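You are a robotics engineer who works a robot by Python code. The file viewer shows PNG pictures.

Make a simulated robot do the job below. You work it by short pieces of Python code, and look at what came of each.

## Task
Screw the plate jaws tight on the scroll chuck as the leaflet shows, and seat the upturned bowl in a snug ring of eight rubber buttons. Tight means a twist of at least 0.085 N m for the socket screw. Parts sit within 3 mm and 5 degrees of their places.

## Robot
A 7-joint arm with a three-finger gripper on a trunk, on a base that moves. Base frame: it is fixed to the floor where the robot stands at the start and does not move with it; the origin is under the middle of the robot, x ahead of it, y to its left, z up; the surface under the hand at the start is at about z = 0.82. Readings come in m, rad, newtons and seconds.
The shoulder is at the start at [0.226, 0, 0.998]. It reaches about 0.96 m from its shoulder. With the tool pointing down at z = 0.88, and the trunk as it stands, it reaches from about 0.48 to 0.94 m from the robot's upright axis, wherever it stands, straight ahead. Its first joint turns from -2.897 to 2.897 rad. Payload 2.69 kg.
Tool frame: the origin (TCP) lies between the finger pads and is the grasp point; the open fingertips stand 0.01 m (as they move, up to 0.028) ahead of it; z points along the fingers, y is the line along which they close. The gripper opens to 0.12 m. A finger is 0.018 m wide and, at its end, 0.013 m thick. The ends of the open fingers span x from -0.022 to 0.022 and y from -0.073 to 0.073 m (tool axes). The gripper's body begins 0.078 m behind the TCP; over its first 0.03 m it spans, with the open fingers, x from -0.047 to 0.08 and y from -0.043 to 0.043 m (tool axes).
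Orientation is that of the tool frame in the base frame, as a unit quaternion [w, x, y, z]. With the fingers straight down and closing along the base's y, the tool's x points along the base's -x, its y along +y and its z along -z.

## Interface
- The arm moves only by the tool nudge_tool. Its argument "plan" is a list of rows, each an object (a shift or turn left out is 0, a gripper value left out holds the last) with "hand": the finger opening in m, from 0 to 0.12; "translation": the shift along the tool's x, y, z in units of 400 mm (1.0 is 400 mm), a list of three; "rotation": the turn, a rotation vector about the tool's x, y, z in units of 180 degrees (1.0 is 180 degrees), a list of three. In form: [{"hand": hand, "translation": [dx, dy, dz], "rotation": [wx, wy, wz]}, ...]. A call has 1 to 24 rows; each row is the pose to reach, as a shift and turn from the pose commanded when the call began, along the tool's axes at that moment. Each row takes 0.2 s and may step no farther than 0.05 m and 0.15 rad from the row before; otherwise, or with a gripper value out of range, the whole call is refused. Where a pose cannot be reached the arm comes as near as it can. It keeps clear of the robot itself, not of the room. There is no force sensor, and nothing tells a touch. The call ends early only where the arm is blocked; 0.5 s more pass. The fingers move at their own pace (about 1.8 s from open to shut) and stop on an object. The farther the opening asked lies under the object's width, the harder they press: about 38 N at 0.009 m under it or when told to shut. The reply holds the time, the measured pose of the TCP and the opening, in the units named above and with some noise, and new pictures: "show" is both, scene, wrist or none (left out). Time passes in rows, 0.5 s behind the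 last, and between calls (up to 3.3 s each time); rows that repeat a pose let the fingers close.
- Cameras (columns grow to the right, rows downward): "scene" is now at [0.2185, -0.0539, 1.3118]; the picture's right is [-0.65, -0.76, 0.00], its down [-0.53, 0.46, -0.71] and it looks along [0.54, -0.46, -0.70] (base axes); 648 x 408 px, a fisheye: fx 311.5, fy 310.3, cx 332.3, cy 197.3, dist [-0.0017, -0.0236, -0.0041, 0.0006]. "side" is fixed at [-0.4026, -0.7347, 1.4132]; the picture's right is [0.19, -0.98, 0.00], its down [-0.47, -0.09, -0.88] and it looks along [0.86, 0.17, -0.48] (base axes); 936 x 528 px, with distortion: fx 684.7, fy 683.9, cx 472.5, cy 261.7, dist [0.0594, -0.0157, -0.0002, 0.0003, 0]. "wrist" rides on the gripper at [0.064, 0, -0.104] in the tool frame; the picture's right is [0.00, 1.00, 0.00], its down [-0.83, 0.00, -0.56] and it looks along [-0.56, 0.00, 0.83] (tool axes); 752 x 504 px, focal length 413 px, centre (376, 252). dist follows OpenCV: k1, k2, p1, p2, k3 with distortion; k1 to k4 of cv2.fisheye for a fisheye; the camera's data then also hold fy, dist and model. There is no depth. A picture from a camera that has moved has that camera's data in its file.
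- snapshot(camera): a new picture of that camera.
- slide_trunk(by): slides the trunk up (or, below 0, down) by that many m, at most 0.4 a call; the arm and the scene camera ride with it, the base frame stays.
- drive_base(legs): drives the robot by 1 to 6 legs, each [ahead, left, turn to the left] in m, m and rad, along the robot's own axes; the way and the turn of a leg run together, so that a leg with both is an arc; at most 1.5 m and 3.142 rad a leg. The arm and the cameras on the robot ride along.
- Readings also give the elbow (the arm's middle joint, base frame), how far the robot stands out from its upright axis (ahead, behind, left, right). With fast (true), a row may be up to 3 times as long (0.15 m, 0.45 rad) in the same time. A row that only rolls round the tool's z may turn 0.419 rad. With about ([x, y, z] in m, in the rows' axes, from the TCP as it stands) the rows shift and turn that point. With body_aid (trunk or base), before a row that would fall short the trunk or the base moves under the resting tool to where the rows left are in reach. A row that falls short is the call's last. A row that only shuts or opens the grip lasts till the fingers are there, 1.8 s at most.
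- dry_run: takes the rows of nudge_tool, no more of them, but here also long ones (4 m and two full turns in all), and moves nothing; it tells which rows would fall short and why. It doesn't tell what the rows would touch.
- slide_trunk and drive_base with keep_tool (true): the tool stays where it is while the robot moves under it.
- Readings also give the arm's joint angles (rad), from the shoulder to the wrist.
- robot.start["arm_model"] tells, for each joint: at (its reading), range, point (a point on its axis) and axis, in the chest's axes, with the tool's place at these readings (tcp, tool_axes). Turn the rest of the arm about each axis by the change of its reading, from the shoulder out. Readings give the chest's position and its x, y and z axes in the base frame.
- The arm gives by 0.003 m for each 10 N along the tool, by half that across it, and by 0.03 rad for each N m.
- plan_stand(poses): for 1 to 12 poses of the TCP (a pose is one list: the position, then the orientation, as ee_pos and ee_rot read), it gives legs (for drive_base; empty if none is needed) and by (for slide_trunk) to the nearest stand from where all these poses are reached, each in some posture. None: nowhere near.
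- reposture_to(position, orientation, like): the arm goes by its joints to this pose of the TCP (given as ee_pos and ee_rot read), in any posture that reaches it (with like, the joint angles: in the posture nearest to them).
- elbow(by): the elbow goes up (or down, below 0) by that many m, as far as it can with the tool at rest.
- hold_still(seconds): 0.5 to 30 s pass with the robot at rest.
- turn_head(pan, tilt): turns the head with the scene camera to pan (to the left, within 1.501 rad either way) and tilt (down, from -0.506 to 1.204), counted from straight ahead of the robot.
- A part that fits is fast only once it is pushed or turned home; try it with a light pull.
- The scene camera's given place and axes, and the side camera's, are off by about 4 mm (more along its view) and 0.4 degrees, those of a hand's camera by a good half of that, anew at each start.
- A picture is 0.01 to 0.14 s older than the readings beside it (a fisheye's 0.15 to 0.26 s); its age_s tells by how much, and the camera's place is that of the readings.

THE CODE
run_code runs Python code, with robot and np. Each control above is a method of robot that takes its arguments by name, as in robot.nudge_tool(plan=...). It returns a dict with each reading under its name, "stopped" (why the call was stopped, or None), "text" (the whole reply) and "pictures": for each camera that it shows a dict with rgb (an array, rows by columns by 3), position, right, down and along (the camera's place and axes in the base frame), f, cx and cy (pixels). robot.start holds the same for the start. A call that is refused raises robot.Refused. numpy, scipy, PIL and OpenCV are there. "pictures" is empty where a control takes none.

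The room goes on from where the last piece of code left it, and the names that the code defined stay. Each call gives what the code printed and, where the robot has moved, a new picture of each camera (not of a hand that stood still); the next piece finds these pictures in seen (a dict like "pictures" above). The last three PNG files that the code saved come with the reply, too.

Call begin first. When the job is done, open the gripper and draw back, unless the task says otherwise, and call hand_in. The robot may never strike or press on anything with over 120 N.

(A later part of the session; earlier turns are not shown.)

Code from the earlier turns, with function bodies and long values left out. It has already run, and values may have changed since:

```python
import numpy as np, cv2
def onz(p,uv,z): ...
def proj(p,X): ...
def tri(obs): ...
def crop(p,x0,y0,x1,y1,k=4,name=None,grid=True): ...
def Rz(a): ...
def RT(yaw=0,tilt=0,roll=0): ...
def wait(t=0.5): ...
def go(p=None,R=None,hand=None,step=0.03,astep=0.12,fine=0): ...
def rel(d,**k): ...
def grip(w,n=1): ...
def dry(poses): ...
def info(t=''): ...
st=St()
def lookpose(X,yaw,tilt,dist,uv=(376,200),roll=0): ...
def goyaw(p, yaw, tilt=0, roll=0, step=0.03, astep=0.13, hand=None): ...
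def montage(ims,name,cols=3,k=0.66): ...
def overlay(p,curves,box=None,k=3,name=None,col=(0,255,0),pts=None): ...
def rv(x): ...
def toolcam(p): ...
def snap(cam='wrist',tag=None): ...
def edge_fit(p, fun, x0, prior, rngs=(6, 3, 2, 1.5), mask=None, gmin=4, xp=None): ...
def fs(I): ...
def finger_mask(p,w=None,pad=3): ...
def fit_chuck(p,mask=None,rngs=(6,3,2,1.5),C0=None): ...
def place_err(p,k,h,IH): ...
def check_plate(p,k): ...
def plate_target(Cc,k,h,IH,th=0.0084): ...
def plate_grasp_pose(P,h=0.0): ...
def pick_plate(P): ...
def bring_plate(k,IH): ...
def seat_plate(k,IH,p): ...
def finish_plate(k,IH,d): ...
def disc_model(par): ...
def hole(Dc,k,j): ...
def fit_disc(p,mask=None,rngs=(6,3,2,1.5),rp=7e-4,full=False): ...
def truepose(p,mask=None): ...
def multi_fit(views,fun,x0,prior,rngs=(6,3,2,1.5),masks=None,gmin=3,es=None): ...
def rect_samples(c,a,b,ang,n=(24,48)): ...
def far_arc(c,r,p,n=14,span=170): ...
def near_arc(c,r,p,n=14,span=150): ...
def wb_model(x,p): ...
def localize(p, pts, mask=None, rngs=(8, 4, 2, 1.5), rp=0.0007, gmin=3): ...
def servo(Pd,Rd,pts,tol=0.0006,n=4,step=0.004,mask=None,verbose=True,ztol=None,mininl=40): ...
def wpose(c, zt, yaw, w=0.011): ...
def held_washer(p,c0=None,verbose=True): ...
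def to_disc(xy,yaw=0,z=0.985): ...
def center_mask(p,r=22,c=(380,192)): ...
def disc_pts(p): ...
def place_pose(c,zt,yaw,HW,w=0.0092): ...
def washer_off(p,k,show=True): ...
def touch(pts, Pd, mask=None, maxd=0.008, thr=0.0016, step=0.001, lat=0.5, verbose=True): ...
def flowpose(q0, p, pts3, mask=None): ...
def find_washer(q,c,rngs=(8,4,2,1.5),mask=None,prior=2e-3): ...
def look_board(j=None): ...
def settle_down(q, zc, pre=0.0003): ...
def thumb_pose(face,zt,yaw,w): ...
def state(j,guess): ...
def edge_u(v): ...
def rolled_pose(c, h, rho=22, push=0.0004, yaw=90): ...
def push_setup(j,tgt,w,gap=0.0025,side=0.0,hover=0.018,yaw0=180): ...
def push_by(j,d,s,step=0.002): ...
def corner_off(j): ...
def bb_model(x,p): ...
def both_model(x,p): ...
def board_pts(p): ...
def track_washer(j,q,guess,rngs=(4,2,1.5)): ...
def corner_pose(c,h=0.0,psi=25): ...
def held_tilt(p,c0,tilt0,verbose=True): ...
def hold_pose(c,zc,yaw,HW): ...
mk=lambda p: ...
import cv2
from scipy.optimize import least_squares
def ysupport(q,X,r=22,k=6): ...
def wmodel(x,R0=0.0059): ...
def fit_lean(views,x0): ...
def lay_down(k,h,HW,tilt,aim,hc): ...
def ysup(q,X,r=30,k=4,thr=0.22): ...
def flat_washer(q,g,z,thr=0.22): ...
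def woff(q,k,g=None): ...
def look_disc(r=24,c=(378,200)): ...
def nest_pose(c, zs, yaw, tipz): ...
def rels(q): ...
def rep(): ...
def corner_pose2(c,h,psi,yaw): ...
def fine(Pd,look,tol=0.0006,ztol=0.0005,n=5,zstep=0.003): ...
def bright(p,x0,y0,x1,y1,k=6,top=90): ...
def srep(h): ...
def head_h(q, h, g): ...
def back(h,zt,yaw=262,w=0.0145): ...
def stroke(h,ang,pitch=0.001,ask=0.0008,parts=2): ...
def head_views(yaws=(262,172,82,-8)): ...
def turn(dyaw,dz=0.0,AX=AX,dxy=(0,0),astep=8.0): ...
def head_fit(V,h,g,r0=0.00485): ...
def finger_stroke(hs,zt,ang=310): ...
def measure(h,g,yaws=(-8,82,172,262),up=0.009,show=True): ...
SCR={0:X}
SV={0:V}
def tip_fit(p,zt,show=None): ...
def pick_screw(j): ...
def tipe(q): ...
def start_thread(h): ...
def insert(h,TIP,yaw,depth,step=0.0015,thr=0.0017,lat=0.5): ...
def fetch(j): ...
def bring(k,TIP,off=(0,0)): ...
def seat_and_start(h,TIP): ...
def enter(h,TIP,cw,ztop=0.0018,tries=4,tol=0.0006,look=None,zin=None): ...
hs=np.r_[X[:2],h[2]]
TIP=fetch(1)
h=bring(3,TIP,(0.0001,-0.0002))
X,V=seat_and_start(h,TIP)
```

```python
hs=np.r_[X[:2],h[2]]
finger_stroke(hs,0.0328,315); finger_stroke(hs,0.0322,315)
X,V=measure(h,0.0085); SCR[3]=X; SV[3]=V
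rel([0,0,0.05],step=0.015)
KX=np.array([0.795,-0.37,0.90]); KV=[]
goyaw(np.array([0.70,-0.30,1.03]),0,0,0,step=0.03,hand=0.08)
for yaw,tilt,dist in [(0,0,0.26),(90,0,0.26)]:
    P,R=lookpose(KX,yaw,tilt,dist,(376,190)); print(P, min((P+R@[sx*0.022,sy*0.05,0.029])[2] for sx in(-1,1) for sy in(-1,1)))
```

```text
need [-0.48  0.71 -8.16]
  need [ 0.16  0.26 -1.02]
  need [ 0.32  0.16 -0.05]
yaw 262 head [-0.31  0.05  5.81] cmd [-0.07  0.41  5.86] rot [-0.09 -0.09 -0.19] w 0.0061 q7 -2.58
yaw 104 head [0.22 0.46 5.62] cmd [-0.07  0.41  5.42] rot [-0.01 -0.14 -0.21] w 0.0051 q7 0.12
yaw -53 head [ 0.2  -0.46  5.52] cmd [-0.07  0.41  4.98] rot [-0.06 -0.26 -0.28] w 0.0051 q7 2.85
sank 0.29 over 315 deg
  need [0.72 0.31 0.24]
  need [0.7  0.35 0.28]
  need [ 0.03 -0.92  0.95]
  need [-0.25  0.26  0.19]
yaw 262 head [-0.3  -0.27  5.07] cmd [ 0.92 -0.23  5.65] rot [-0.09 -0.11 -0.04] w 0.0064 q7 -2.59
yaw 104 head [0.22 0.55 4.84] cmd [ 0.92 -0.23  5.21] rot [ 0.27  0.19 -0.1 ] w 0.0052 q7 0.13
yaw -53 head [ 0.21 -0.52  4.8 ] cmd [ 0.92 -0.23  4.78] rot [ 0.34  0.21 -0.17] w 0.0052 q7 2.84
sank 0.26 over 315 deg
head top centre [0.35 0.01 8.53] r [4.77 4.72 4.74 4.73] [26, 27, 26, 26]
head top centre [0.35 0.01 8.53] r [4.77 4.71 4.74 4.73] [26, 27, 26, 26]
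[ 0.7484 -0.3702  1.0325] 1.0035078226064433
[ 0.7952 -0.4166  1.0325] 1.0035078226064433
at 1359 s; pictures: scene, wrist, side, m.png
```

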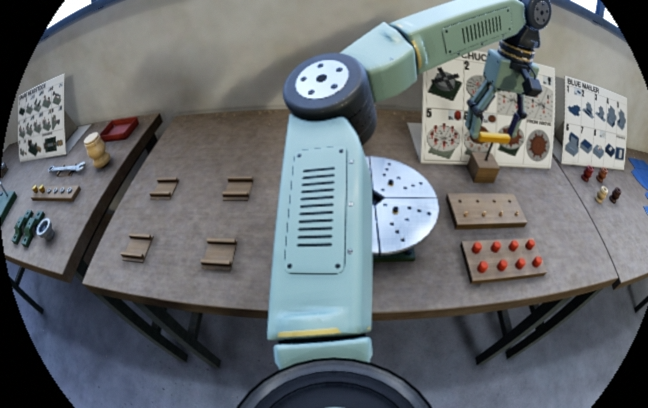

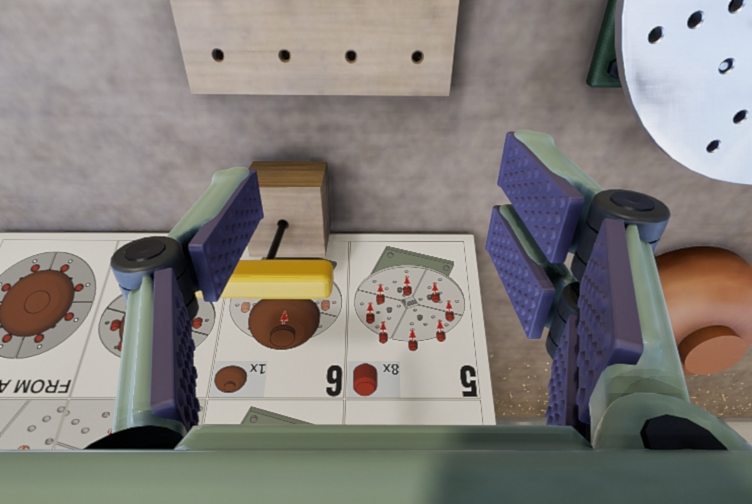

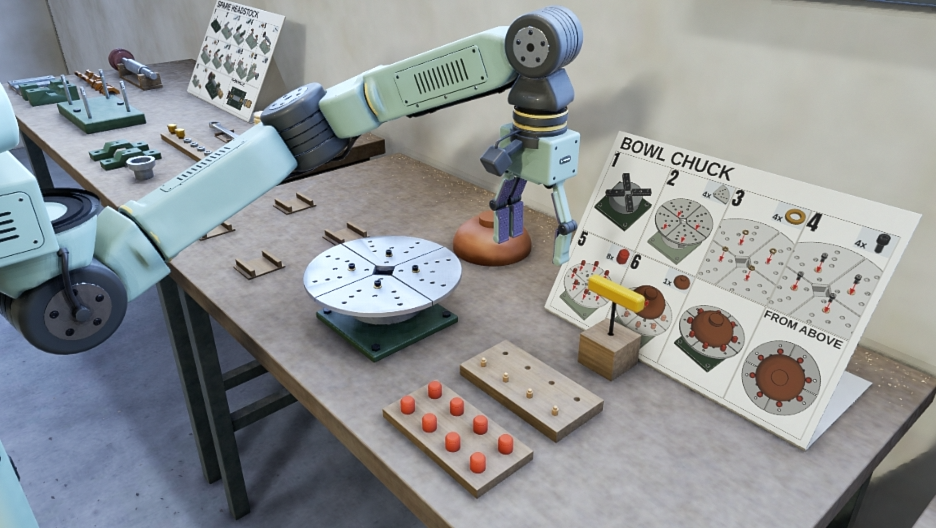

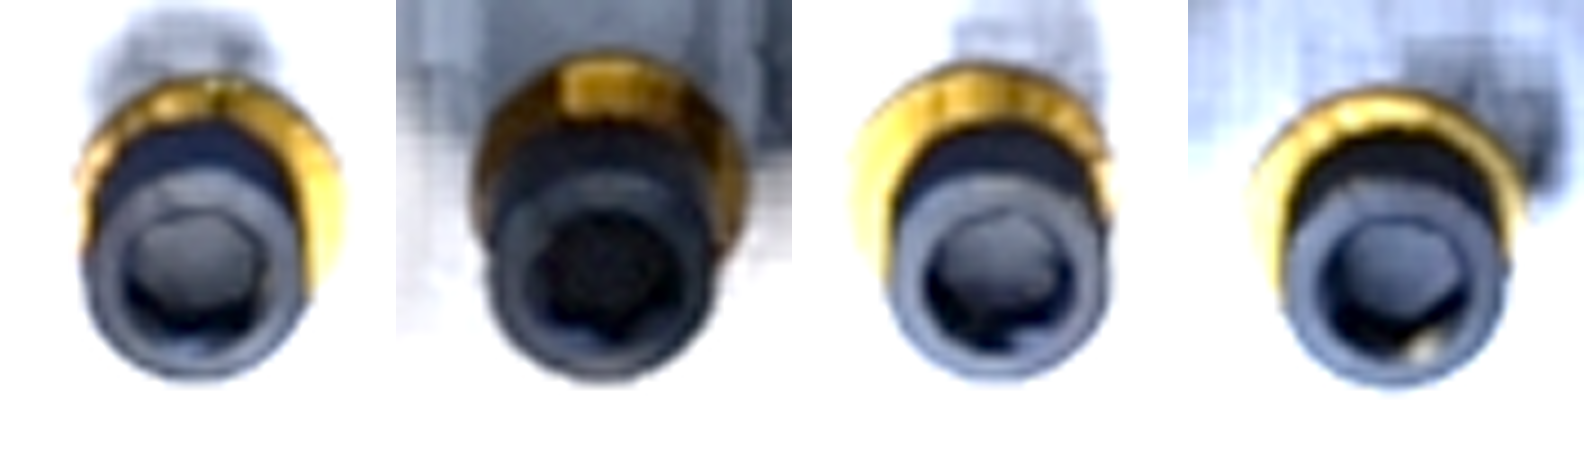

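```python
KV=[]; grip(0.11)
for P,yaw in [((0.72,-0.37,1.03),0),((0.76,-0.37,1.015),0),((0.75,-0.42,1.03),50),((0.75,-0.32,1.03),-50)]:
    goyaw(np.array(P),yaw,0,0,step=0.02); wait(); p=snap()
    try: q=localize(p,board_pts); print(q['I']['inl'],np.round(q['e'][:3]*1e3,1))
    except Exception as ex: q=p; print(ex)
    KV.append(q)
ims=[]
for q in KV:
    u=proj(q,[0.795,-0.37,0.90]).astype(int); ims.append(crop(q,u[0]-130,max(0,u[1]-100),u[0]+130,max(0,u[1]-100)+200,3,None,True))
montage(ims,'m.png',2,1.0)
```

```text
83 [-0.3  0.6  0.3]
OpenCV(4.12.0) /io/opencv/modules/imgproc/src/imgwarp.cpp:1703: error: (-215:Assertion failed) !_map1.empty() in function 'remap'

149 [ 0.4 -1.   0.4]
107 [0.1 1.4 0.9]
at 1370 s; pictures: scene, wrist, side, m.png
```

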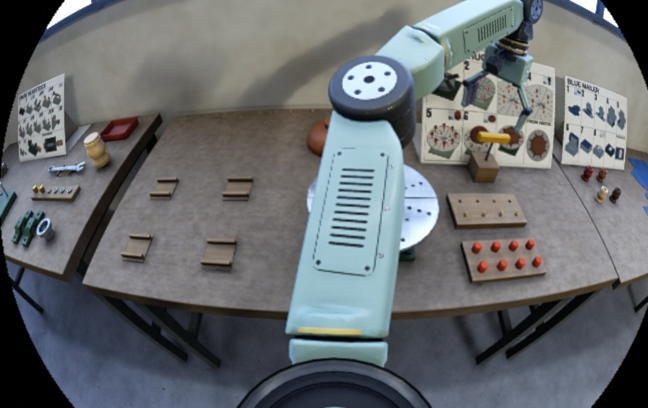

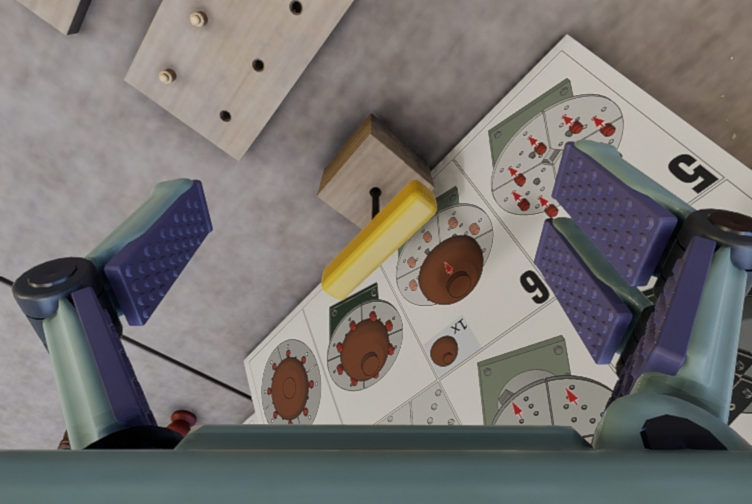

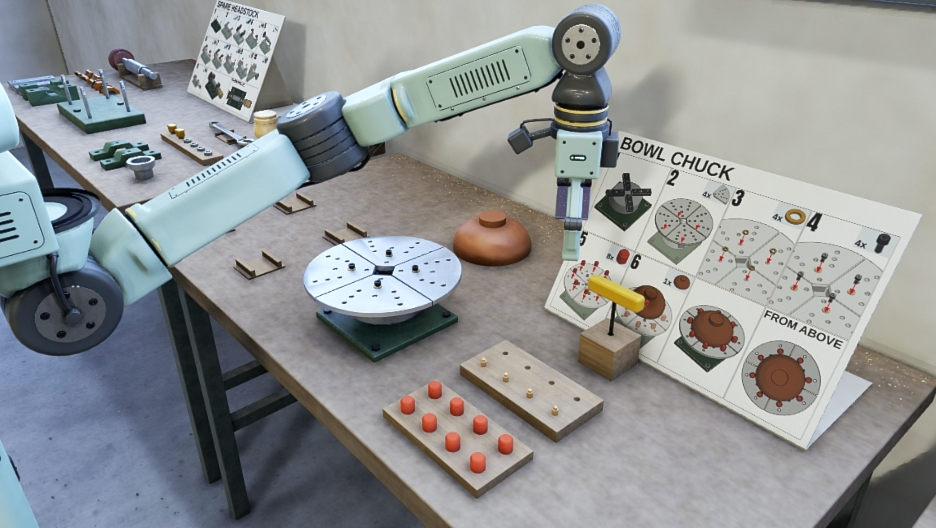

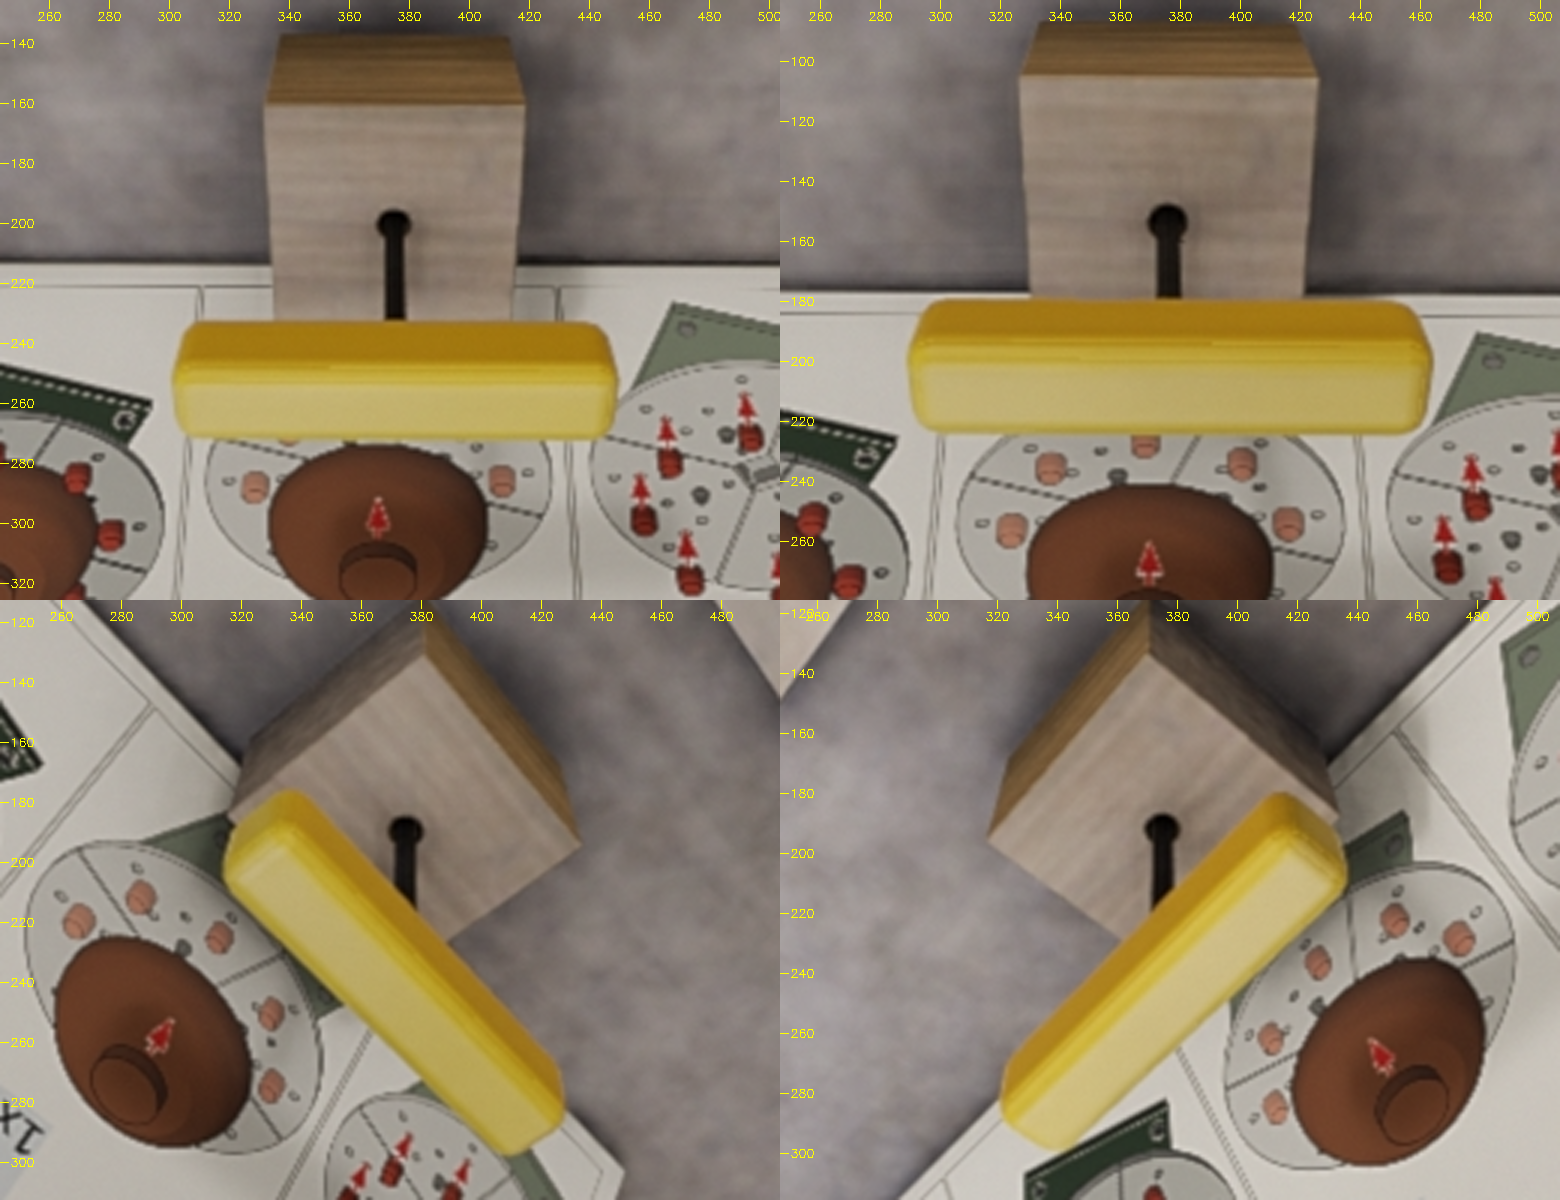

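```python
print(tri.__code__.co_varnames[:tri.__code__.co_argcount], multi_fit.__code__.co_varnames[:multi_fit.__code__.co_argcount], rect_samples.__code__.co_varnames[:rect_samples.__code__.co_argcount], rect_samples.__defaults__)
def tri2(obs):
    A=np.zeros((3,3)); b=np.zeros(3)
    for q,uv in obs:
        P=np.array(onz(q,uv,0.8)).reshape(3); d=P-q['position']; d/=np.linalg.norm(d); M=np.eye(3)-np.outer(d,d); A+=M; b+=M@P
    X=np.linalg.solve(A,b); return X,np.round([np.linalg.norm(proj(q,X)-uv) for q,uv in obs],1)
print('hole',tri2([(KV[0],(374.7,200.2)),(KV[1],(375.8,153.3)),(KV[2],(374.7,189.5)),(KV[3],(374.3,191.7))]))
print('near-left top corner',tri2([(KV[0],(418.7,160.3)),(KV[1],(426.3,105.3)),(KV[2],(433.3,194.3)),(KV[3],(369.7,133.5))]))
print('near-right top corner',tri2([(KV[0],(331.5,159.7)),(KV[1],(326.3,104.3)),(KV[2],(380.7,132)),(KV[3],(316,194.3))]))
def hmask(q):
    im=q['rgb'].astype(np.float32)+8; s=(im[...,1]-im[...,2])/(im[...,1]+im[...,2]); m=((s>0.17)&(im[...,1]>95)&(im[...,0]<im[...,1]*1.6)).astype(np.uint8)
    n,lab,stt,cen=cv2.connectedComponentsWithStats(m); return lab==(1+np.argmax(stt[1:,4]))
ang=np.linspace(0,2*np.pi,72,endpoint=False); DN=np.c_[np.cos(ang),np.sin(ang)]
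def hsup(q):
    yy,xx=np.nonzero(hmask(q)); return (np.c_[xx,yy]@DN.T).max(0)+0.4
SG=np.array([[a,b,c] for a in(-1,1) for b in(-1,1) for c in(-1,1)])
def hmodel(q,c,R,hs,r):
    P=c+(SG*(hs-r))@R.T; u=proj(q,P); dist=(P-q['position'])@q['along']; return (u@DN.T+(r*q['f']/dist)[:,None]).max(0)
S=[hsup(q) for q in KV]
def res(x): return np.concatenate([hmodel(q,x[:3],rv(x[3:6]),x[6:9],x[9])-s for q,s in zip(KV,S)])
r=least_squares(res,np.r_[0.795,-0.37,0.935,0,0,0,0.009,0.042,0.009,0.004],x_scale=[1e-3]*3+[.02]*3+[1e-3]*4,loss='soft_l1',f_scale=0.5)
KH=r.x; print(KH[:3],np.degrees(KH[3:6]),KH[6:]*1e3,np.abs(r.fun).mean())
```

```text
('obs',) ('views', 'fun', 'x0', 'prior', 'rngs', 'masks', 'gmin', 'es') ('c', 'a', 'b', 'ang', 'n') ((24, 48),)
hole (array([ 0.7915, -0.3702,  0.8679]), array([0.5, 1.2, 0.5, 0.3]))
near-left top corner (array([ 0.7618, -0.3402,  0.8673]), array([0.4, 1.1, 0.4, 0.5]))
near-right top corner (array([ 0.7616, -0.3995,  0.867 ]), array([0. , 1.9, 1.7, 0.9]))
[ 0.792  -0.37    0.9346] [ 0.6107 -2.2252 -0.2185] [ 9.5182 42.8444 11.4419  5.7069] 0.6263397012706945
at 1370 s; pictures: none, as the robot has not moved
```

```python
def blk_model(K):
    X,T_=[],[]; R=Rz(K[3])
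    for sx,sy in [(1,0),(0,1),(-1,0),(0,-1)]:
        n=np.array([sx,sy,0.]); t=np.array([-sy,sx,0.])
        for s in np.linspace(-0.9,0.9,19): X.append(K[:3]+R@(n+s*t)*K[4]); T_.append(R@t)
    for sy in(-1,1):
        for z in np.linspace(0.004,K[2]-0.824,8): X.append(K[:3]+R@np.array([-1,sy,0])*K[4]-[0,0,z]); T_.append(np.array([0,0,1.]))
    for s in np.linspace(-0.9,0.9,15): X.append(np.r_[K[:2],0.82]+R@np.array([-1,s,0])*K[4]); T_.append(R@np.array([0,1.,0]))
    return np.array(X),np.array(T_)
def keymask(q):
    m=cv2.dilate(hmask(q).astype(np.uint8),np.ones((7,7),np.uint8))>0; return m
K=np.array([0.7916,-0.3700,0.8673,-0.25,0.0298])
for q in [KV[0],KV[2],KV[3]]:
    x,I=edge_fit(q,lambda x:(q,)+blk_model(np.r_[x[:2],K[2],x[2],x[3]]),[K[0],K[1],K[3],K[4]],[1e-3,1e-3,1,1e-3],mask=keymask(q)|finger_mask(q),rngs=(4,2,1.5)); print(x,fs(I))
def blk_pts(p): return blk_model(K)
def look_key():
    wait(); p=snap(); q=localize(p,blk_pts,keymask(p)); assert q['I']['inl']>35 and np.linalg.norm(q['e'][:3])<0.004,(q['I'],q['e']); return q
Pk=np.array([0.7917,-0.3701,0.9346]); 
goyaw(Pk+[0,0,0.06],-0.25,0,0,step=0.015,hand=0.108); go(Pk+[0,0,0.04],RT(-0.25),step=0.01); q=look_key(); print(q['I']['inl'],q['e'],q['TP']); info()
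X,_=blk_model(K); overlay(q,[],(200,0,560,300),3,'o.png',pts=X)
```

```text
[ 0.7918 -0.3699 -0.2615  0.0299] n 86/86 inl 78 med 0.17 sd [  0.13   0.08 225.55   0.08]
[ 0.7918 -0.3699 -0.1141  0.03  ] n 81/81 inl 74 med 0.11 sd [  0.12   0.09 191.06   0.09]
[ 0.7919 -0.3699 -0.2186  0.03  ] n 82/82 inl 80 med 0.12 sd [  0.12   0.08 168.26   0.08]
67 [-0.0001  0.0004 -0.0009  0.      0.0001 -0.0001] [ 0.7923 -0.3703  0.9755]
 p [ 0.7936 -0.3701  0.9753] err(mm) [ 1.93 -0.02  0.7 ] yaw -0.18 z [-0.0025  0.0013 -1.    ] rerr [0.07 0.14 0.07] w 0.1074 q [0.297 1.861 1.477 0.559 1.492 1.868 2.271]
at 1374 s; pictures: scene, wrist, side, o.png
```

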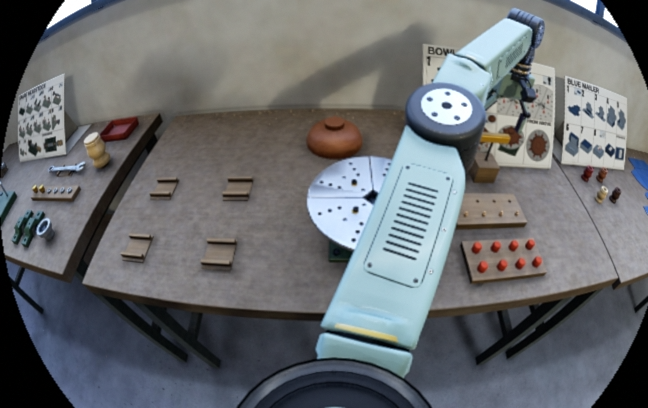

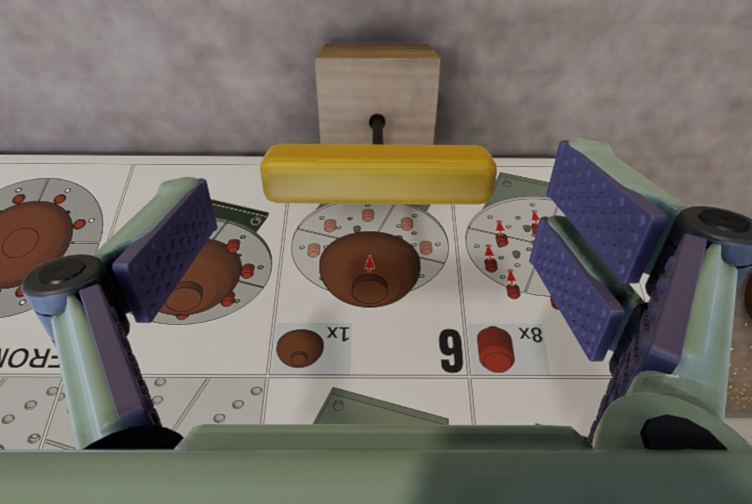

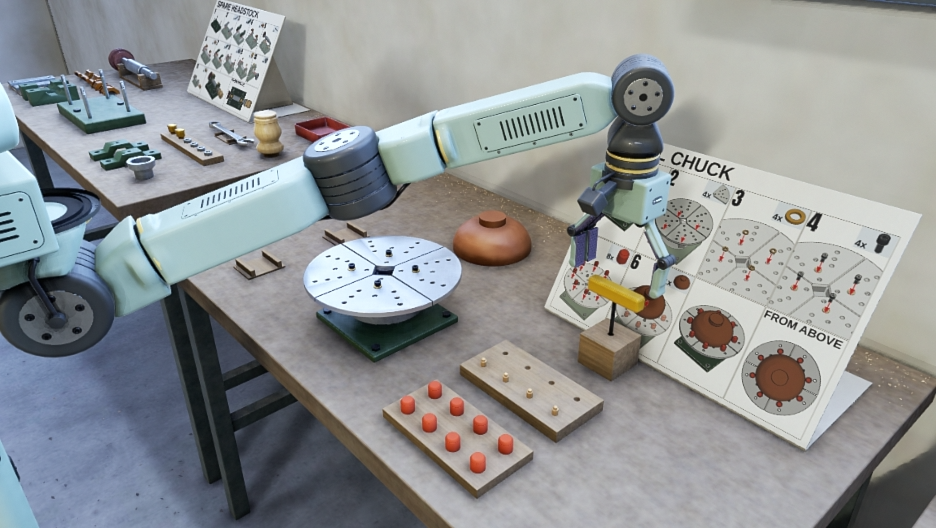

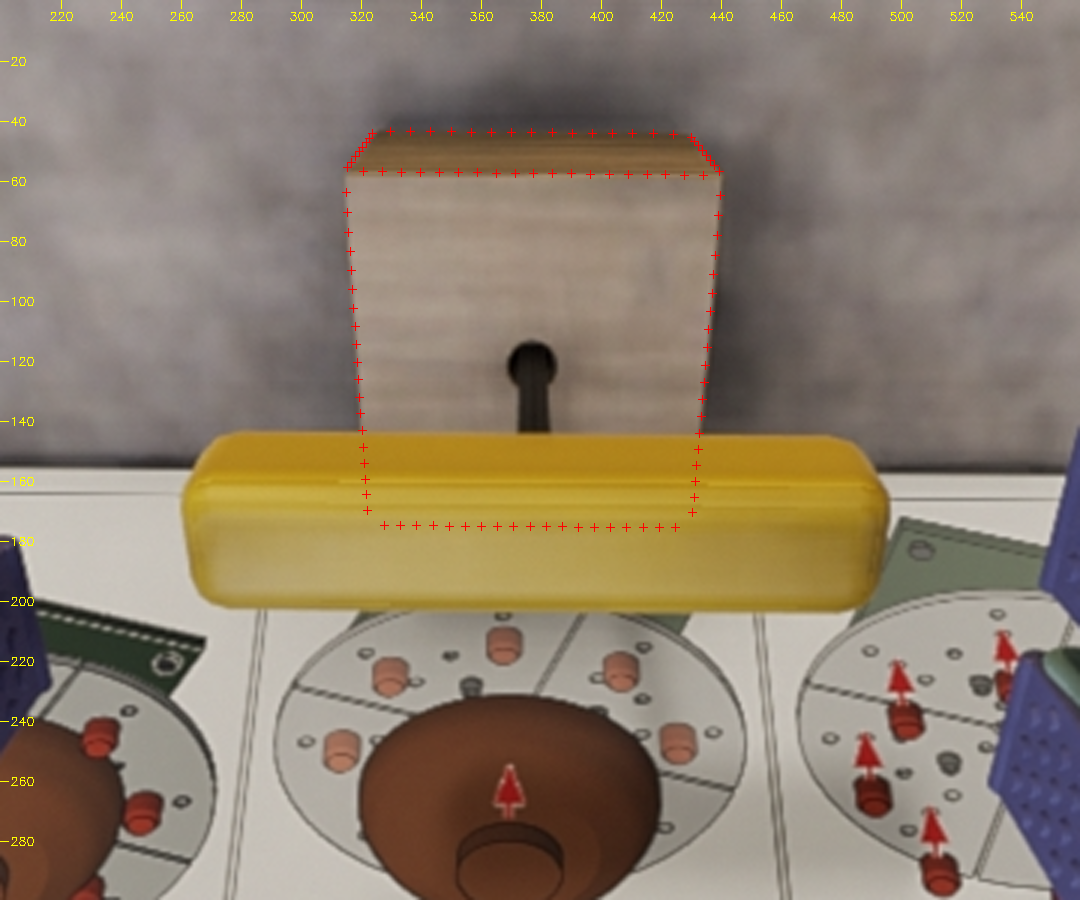

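```python
K[:2]=[0.7918,-0.3699]; K[3]=-0.2; K[4]=0.03
s=snap('side'); sc=snap('scene')
print('leaflet top left',tri2([(s,(620,131)),(sc,(423,44))])); print('bottom left',tri2([(s,(544,306)),(sc,(421,162))]))
Pk=np.array([0.7919,-0.3699,0.9406])
print(dry([(Pk,RT(-0.2)),(Pk+[0,0,0.04],RT(-0.2)),(Pk+[0,0,0.075],RT(-0.2)),(Pk+[-0.05,0.03,0.11],RT(-0.2))]))
```

```text
leaflet top left (array([ 0.9794, -0.2147,  1.0836]), array([3. , 1.7]))
bottom left (array([ 0.8273, -0.2154,  0.8267]), array([2.2, 1.3]))
every row is in reach
at 1374 s; pictures: scene, wrist, side
```

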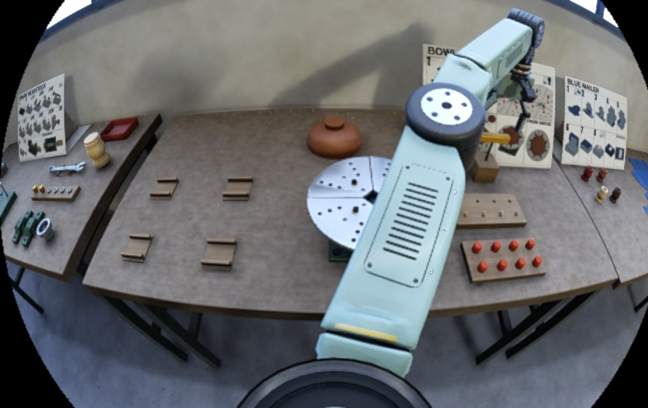

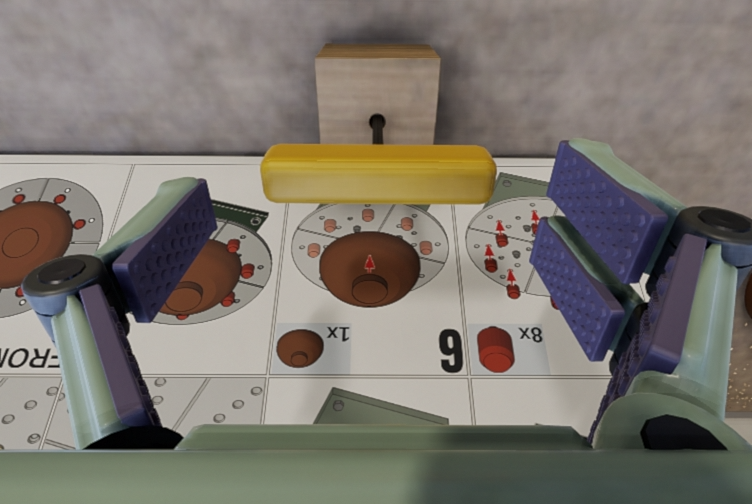

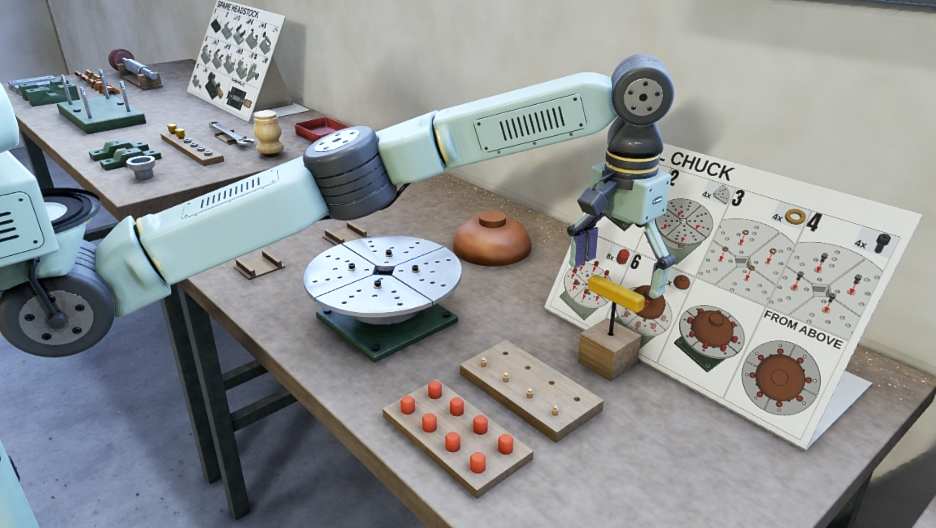

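```python
def handle_fit(p,g):
    tc=toolcam(p); s=hsup(p); 
    def res(x): return np.r_[hmodel(tc,x[:3],rv(x[3:6]),KH[6:9],KH[9])-s,x[3:5]*20]
    r=least_squares(res,np.r_[g,0,0,0],x_scale=[1e-3]*3+[.02]*3,loss='soft_l1',f_scale=0.5); print('handle in tool',np.round(r.x[:3]*1e3,2),np.round(np.degrees(r.x[3:]),2),'res %.2f'%np.abs(r.fun).mean()); return r.x
go(Pk+[0,0,0.012]+(st.cp-q['TP'])*0.7,RT(-0.2),step=0.006,hand=0.098); q=look_key(); print(np.round((Pk-q['TP'])*1e3,2))
q,d=fine(Pk,look_key,tol=0.0006,ztol=0.001,n=5,zstep=0.012); handle_fit(q,[0,0,0.006])
ims=[q['rgb'].copy()]
grip(0.082); wait(); print(st.w); grip(0.072); q=look_key(); print(st.w,np.round((q['TP']-Pk)*1e3,2)); handle_fit(q,[0,0,0.006]); ims.append(q['rgb'].copy())
KEY0=dict(TP=q['TP'].copy(),TR=q['TR'].copy())
montage(ims,'m.png',2,1.0)
```

```text
[  0.14  -0.56 -12.63]
  need [  0.14  -0.57 -12.65]
  need [ 0.25  0.52 -1.26]
  need [ 0.16  0.48 -0.35]
handle in tool [-0.7  -0.46  6.46] [-1.56  0.57 -1.04] res 0.73
0.0848
0.0848 [-0.22 -0.44  0.68]
handle in tool [-1.31 -1.59  8.26] [-2.52  3.09 -1.41] res 0.95
at 1382 s; pictures: scene, wrist, side, m.png
```

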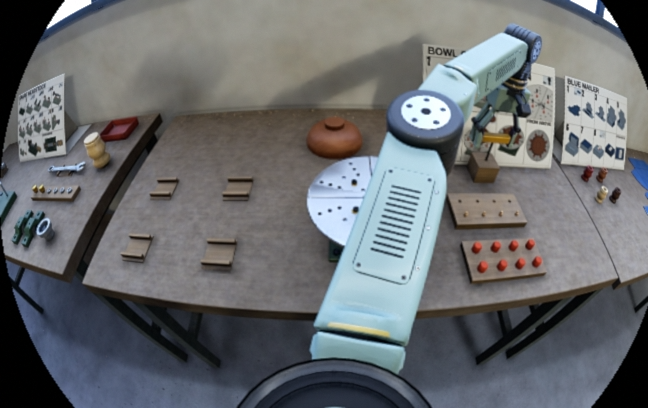

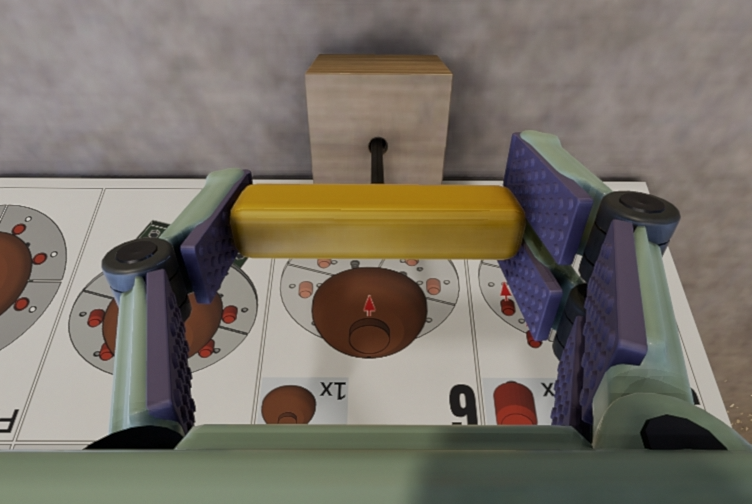

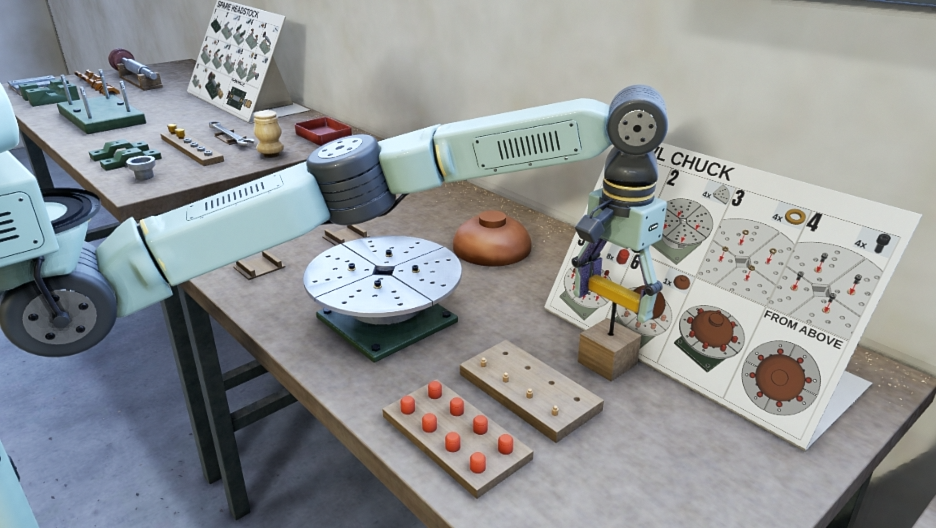

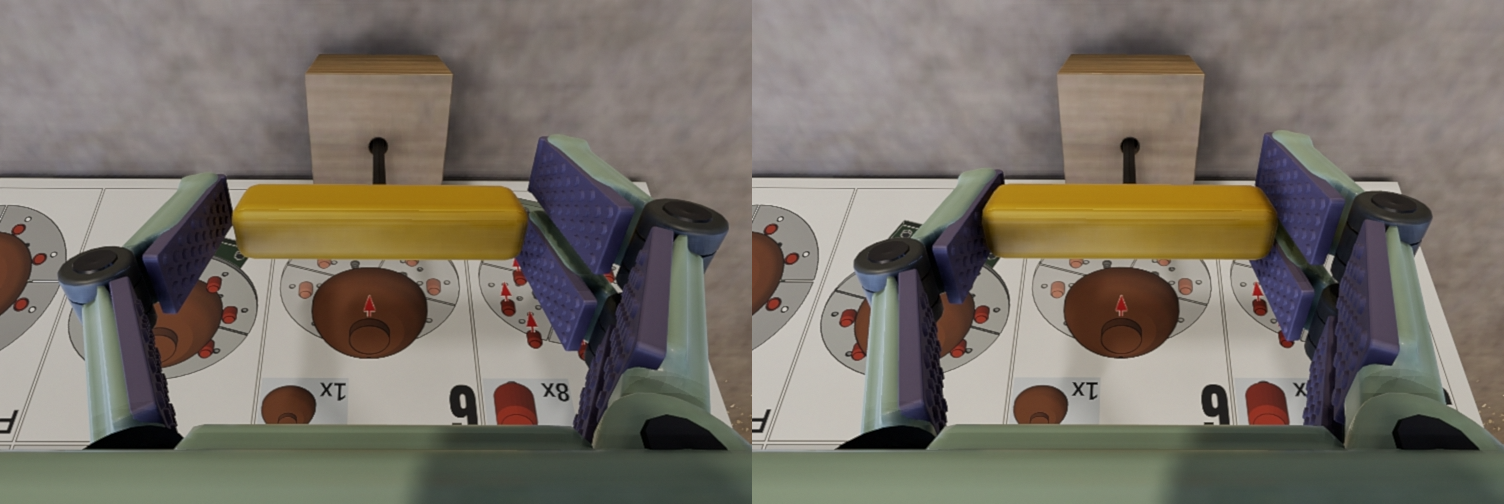

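```python
ims=[]; LV=[]
for i,dz in enumerate([0.02,0.015,0.01,0.015]):
    rel([0,0,dz],step=0.004); q=look_key(); LV.append(q); print(np.round((q['TP']-KEY0['TP'])*1e3,2),st.w); ims.append(bright(q,345,85,410,195,k=6,top=150))
montage(ims,'m.png',4,1.0)
s=snap('side'); u=proj(s,[0.792,-0.37,0.90]).astype(int); crop(s,u[0]-40,u[1]-70,u[0]+40,u[1]+40,7,'s.png')
```

```text
[-0.16  0.13 18.36] 0.0848
[ 0.06  0.45 34.  ] 0.0848
[ 0.27  1.65 43.33] 0.0848
[ 0.49  2.65 58.97] 0.0848
at 1389 s; pictures: scene, wrist, side, m.png, s.png
```

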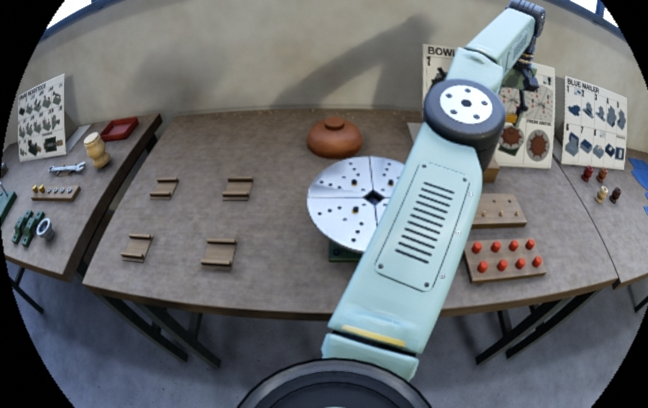

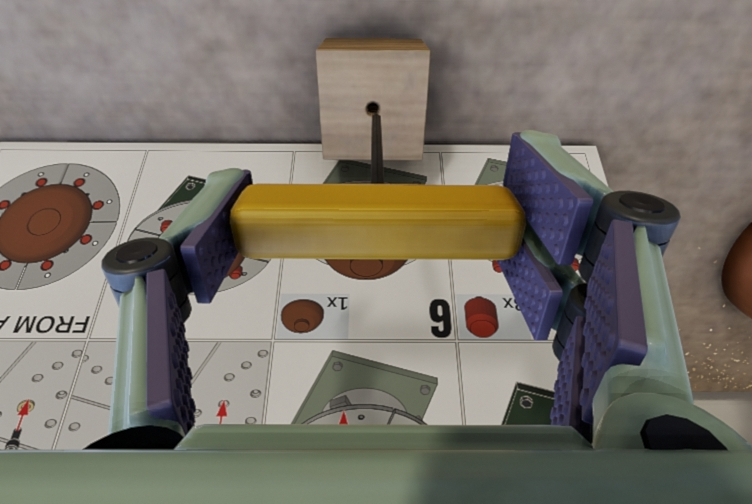

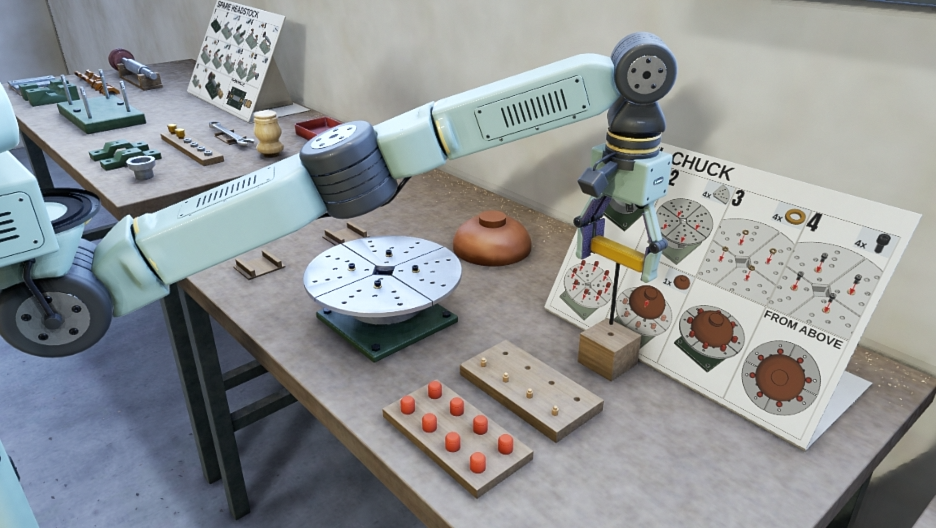

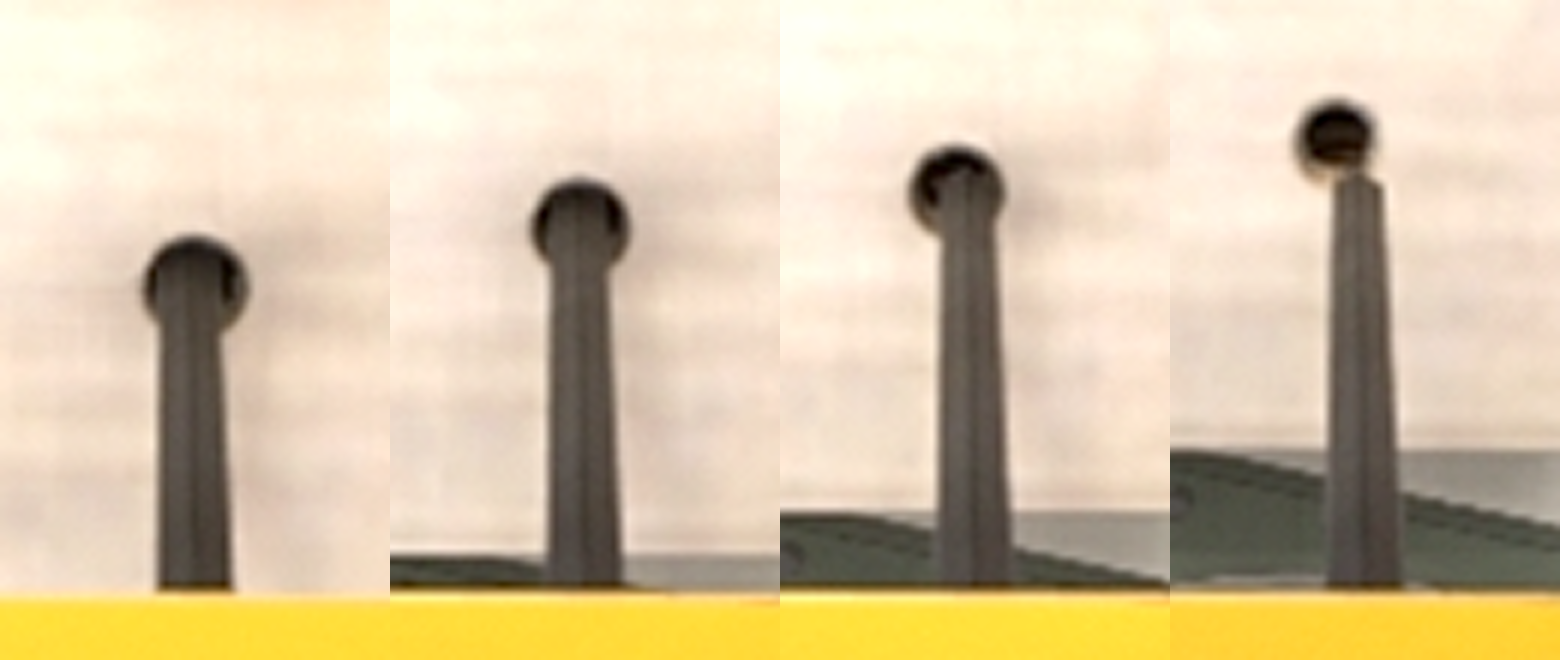

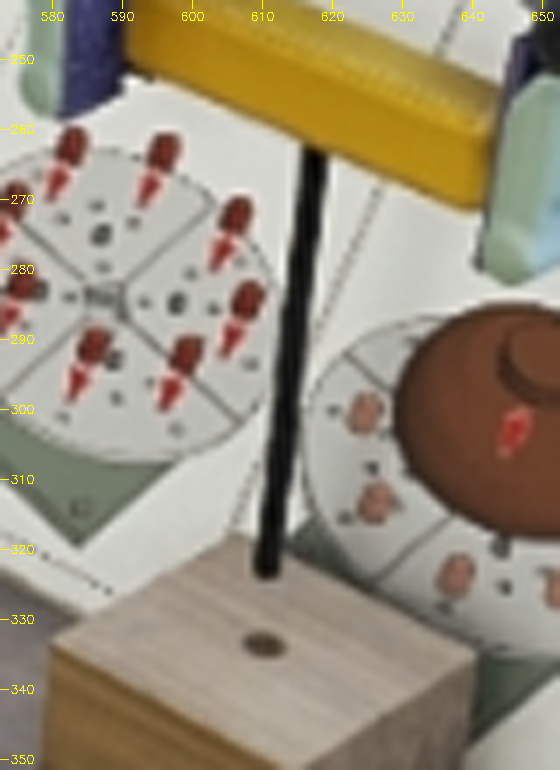

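```python
q=LV[-1]; tc=toolcam(q); hole_k=np.array([0.7918,-0.3699,K[2]]); uh=proj(s,hole_k)
for zt in [0.111,0.113,0.115,0.117]:
    print(zt,proj(s,q['TP']+q['TR']@[0,-0.0005,zt])-uh+[610.2,333.5],proj(tc,[0.0028,-0.0005,zt]))
print('in block: hole in tool',np.round(KEY0['TR'].T@(hole_k-KEY0['TP'])*1e3,2))
g=q['rgb'].astype(float).mean(2); print(np.arange(368,386))
for y in list(range(110,122))+[140,160,180]: print(y,g[y,368:386].astype(int))
# sockets, rectified to the head's top
def rect_head(q,X,n=300,R=0.006):
    s_=np.linspace(-R,R,n); G=np.stack(np.meshgrid(s_,s_,indexing='ij'),-1); P=X+np.c_[-G[...,0].ravel(),-G[...,1].ravel(),np.zeros(n*n)]
    u=proj(q,P).astype(np.float32).reshape(n,n,2); im=cv2.remap(q['rgb'],u[...,0],u[...,1],cv2.INTER_CUBIC).astype(float).mean(2)
    rr=np.hypot(G[...,0],G[...,1]); top=np.percentile(im[rr<0.0042],98); return np.clip(im/top,0,1.1)
ims=[]
for k in range(4):
    A=[rect_head(q_,SCR[k]) for q_ in SV[k]]; A.append(np.min(A,0)); ims+= [np.repeat((np.clip(a,0,1)**0.8*255).astype(np.uint8)[...,None],3,2) for a in A]
montage(ims,'m.png',5,1.0)
```

```text
0.111 [610.7712 319.6637] [375.8074 114.7529]
0.113 [610.6293 320.8762] [375.8024 113.6722]
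0.115 [610.4877 322.0863] [375.7975 112.6081]
0.117 [610.3465 323.294 ] [375.7926 111.5603]
in block: hole in tool [-0.23  0.25 73.98]
[368 369 370 371 372 373 374 375 376 377 378 379 380 381 382 383 384 385]
110 [ 15   2   3   6   8  11  15  16  14  35  75  95 118 130 132 131 130 130]
111 [ 30  19  10   8   7   9  13  16  18  41  76 106 118 127 128 129 127 127]
112 [ 53  49  40  33  28  29  26  23  28  53  82 110 123 126 127 127 126 125]
113 [ 58  65  69  72  60  55  41  40  40  61  93 116 126 126 126 126 125 122]
114 [ 79  74  76  86  70  59  47  36  30  46  80 113 129 129 126 125 122 123]
115 [106  96  96  96  61  39  36  33  30  34  44  70 105 129 128 124 125 124]
116 [128 121 116 103  57  34  37  35  32  36  34  35  77 131 130 125 125 126]
117 [134 134 131 113  60  35  39  37  32  37  36  32  71 131 132 126 127 127]
118 [138 137 137 117  64  38  41  39  32  37  37  34  70 129 133 128 128 129]
119 [138 138 139 120  64  38  41  39  35  38  38  35  69 127 134 129 129 130]
120 [138 138 138 120  65  39  43  42  36  39  40  36  67 122 132 129 131 132]
121 [136 135 135 113  62  41  43  41  37  40  41  37  66 122 133 131 130 131]
140 [119 121 118  80  41  35  38  35  30  29  35  34  32  59 109 121 120 120]
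160 [67 69 68 48 36 36 35 34 31 26 31 31 31 31 41 66 73 71]
180 [42 40 43 33 28 29 29 30 28 22 24 25 24 24 24 31 37 38]
at 1389 s; pictures: m.png
```

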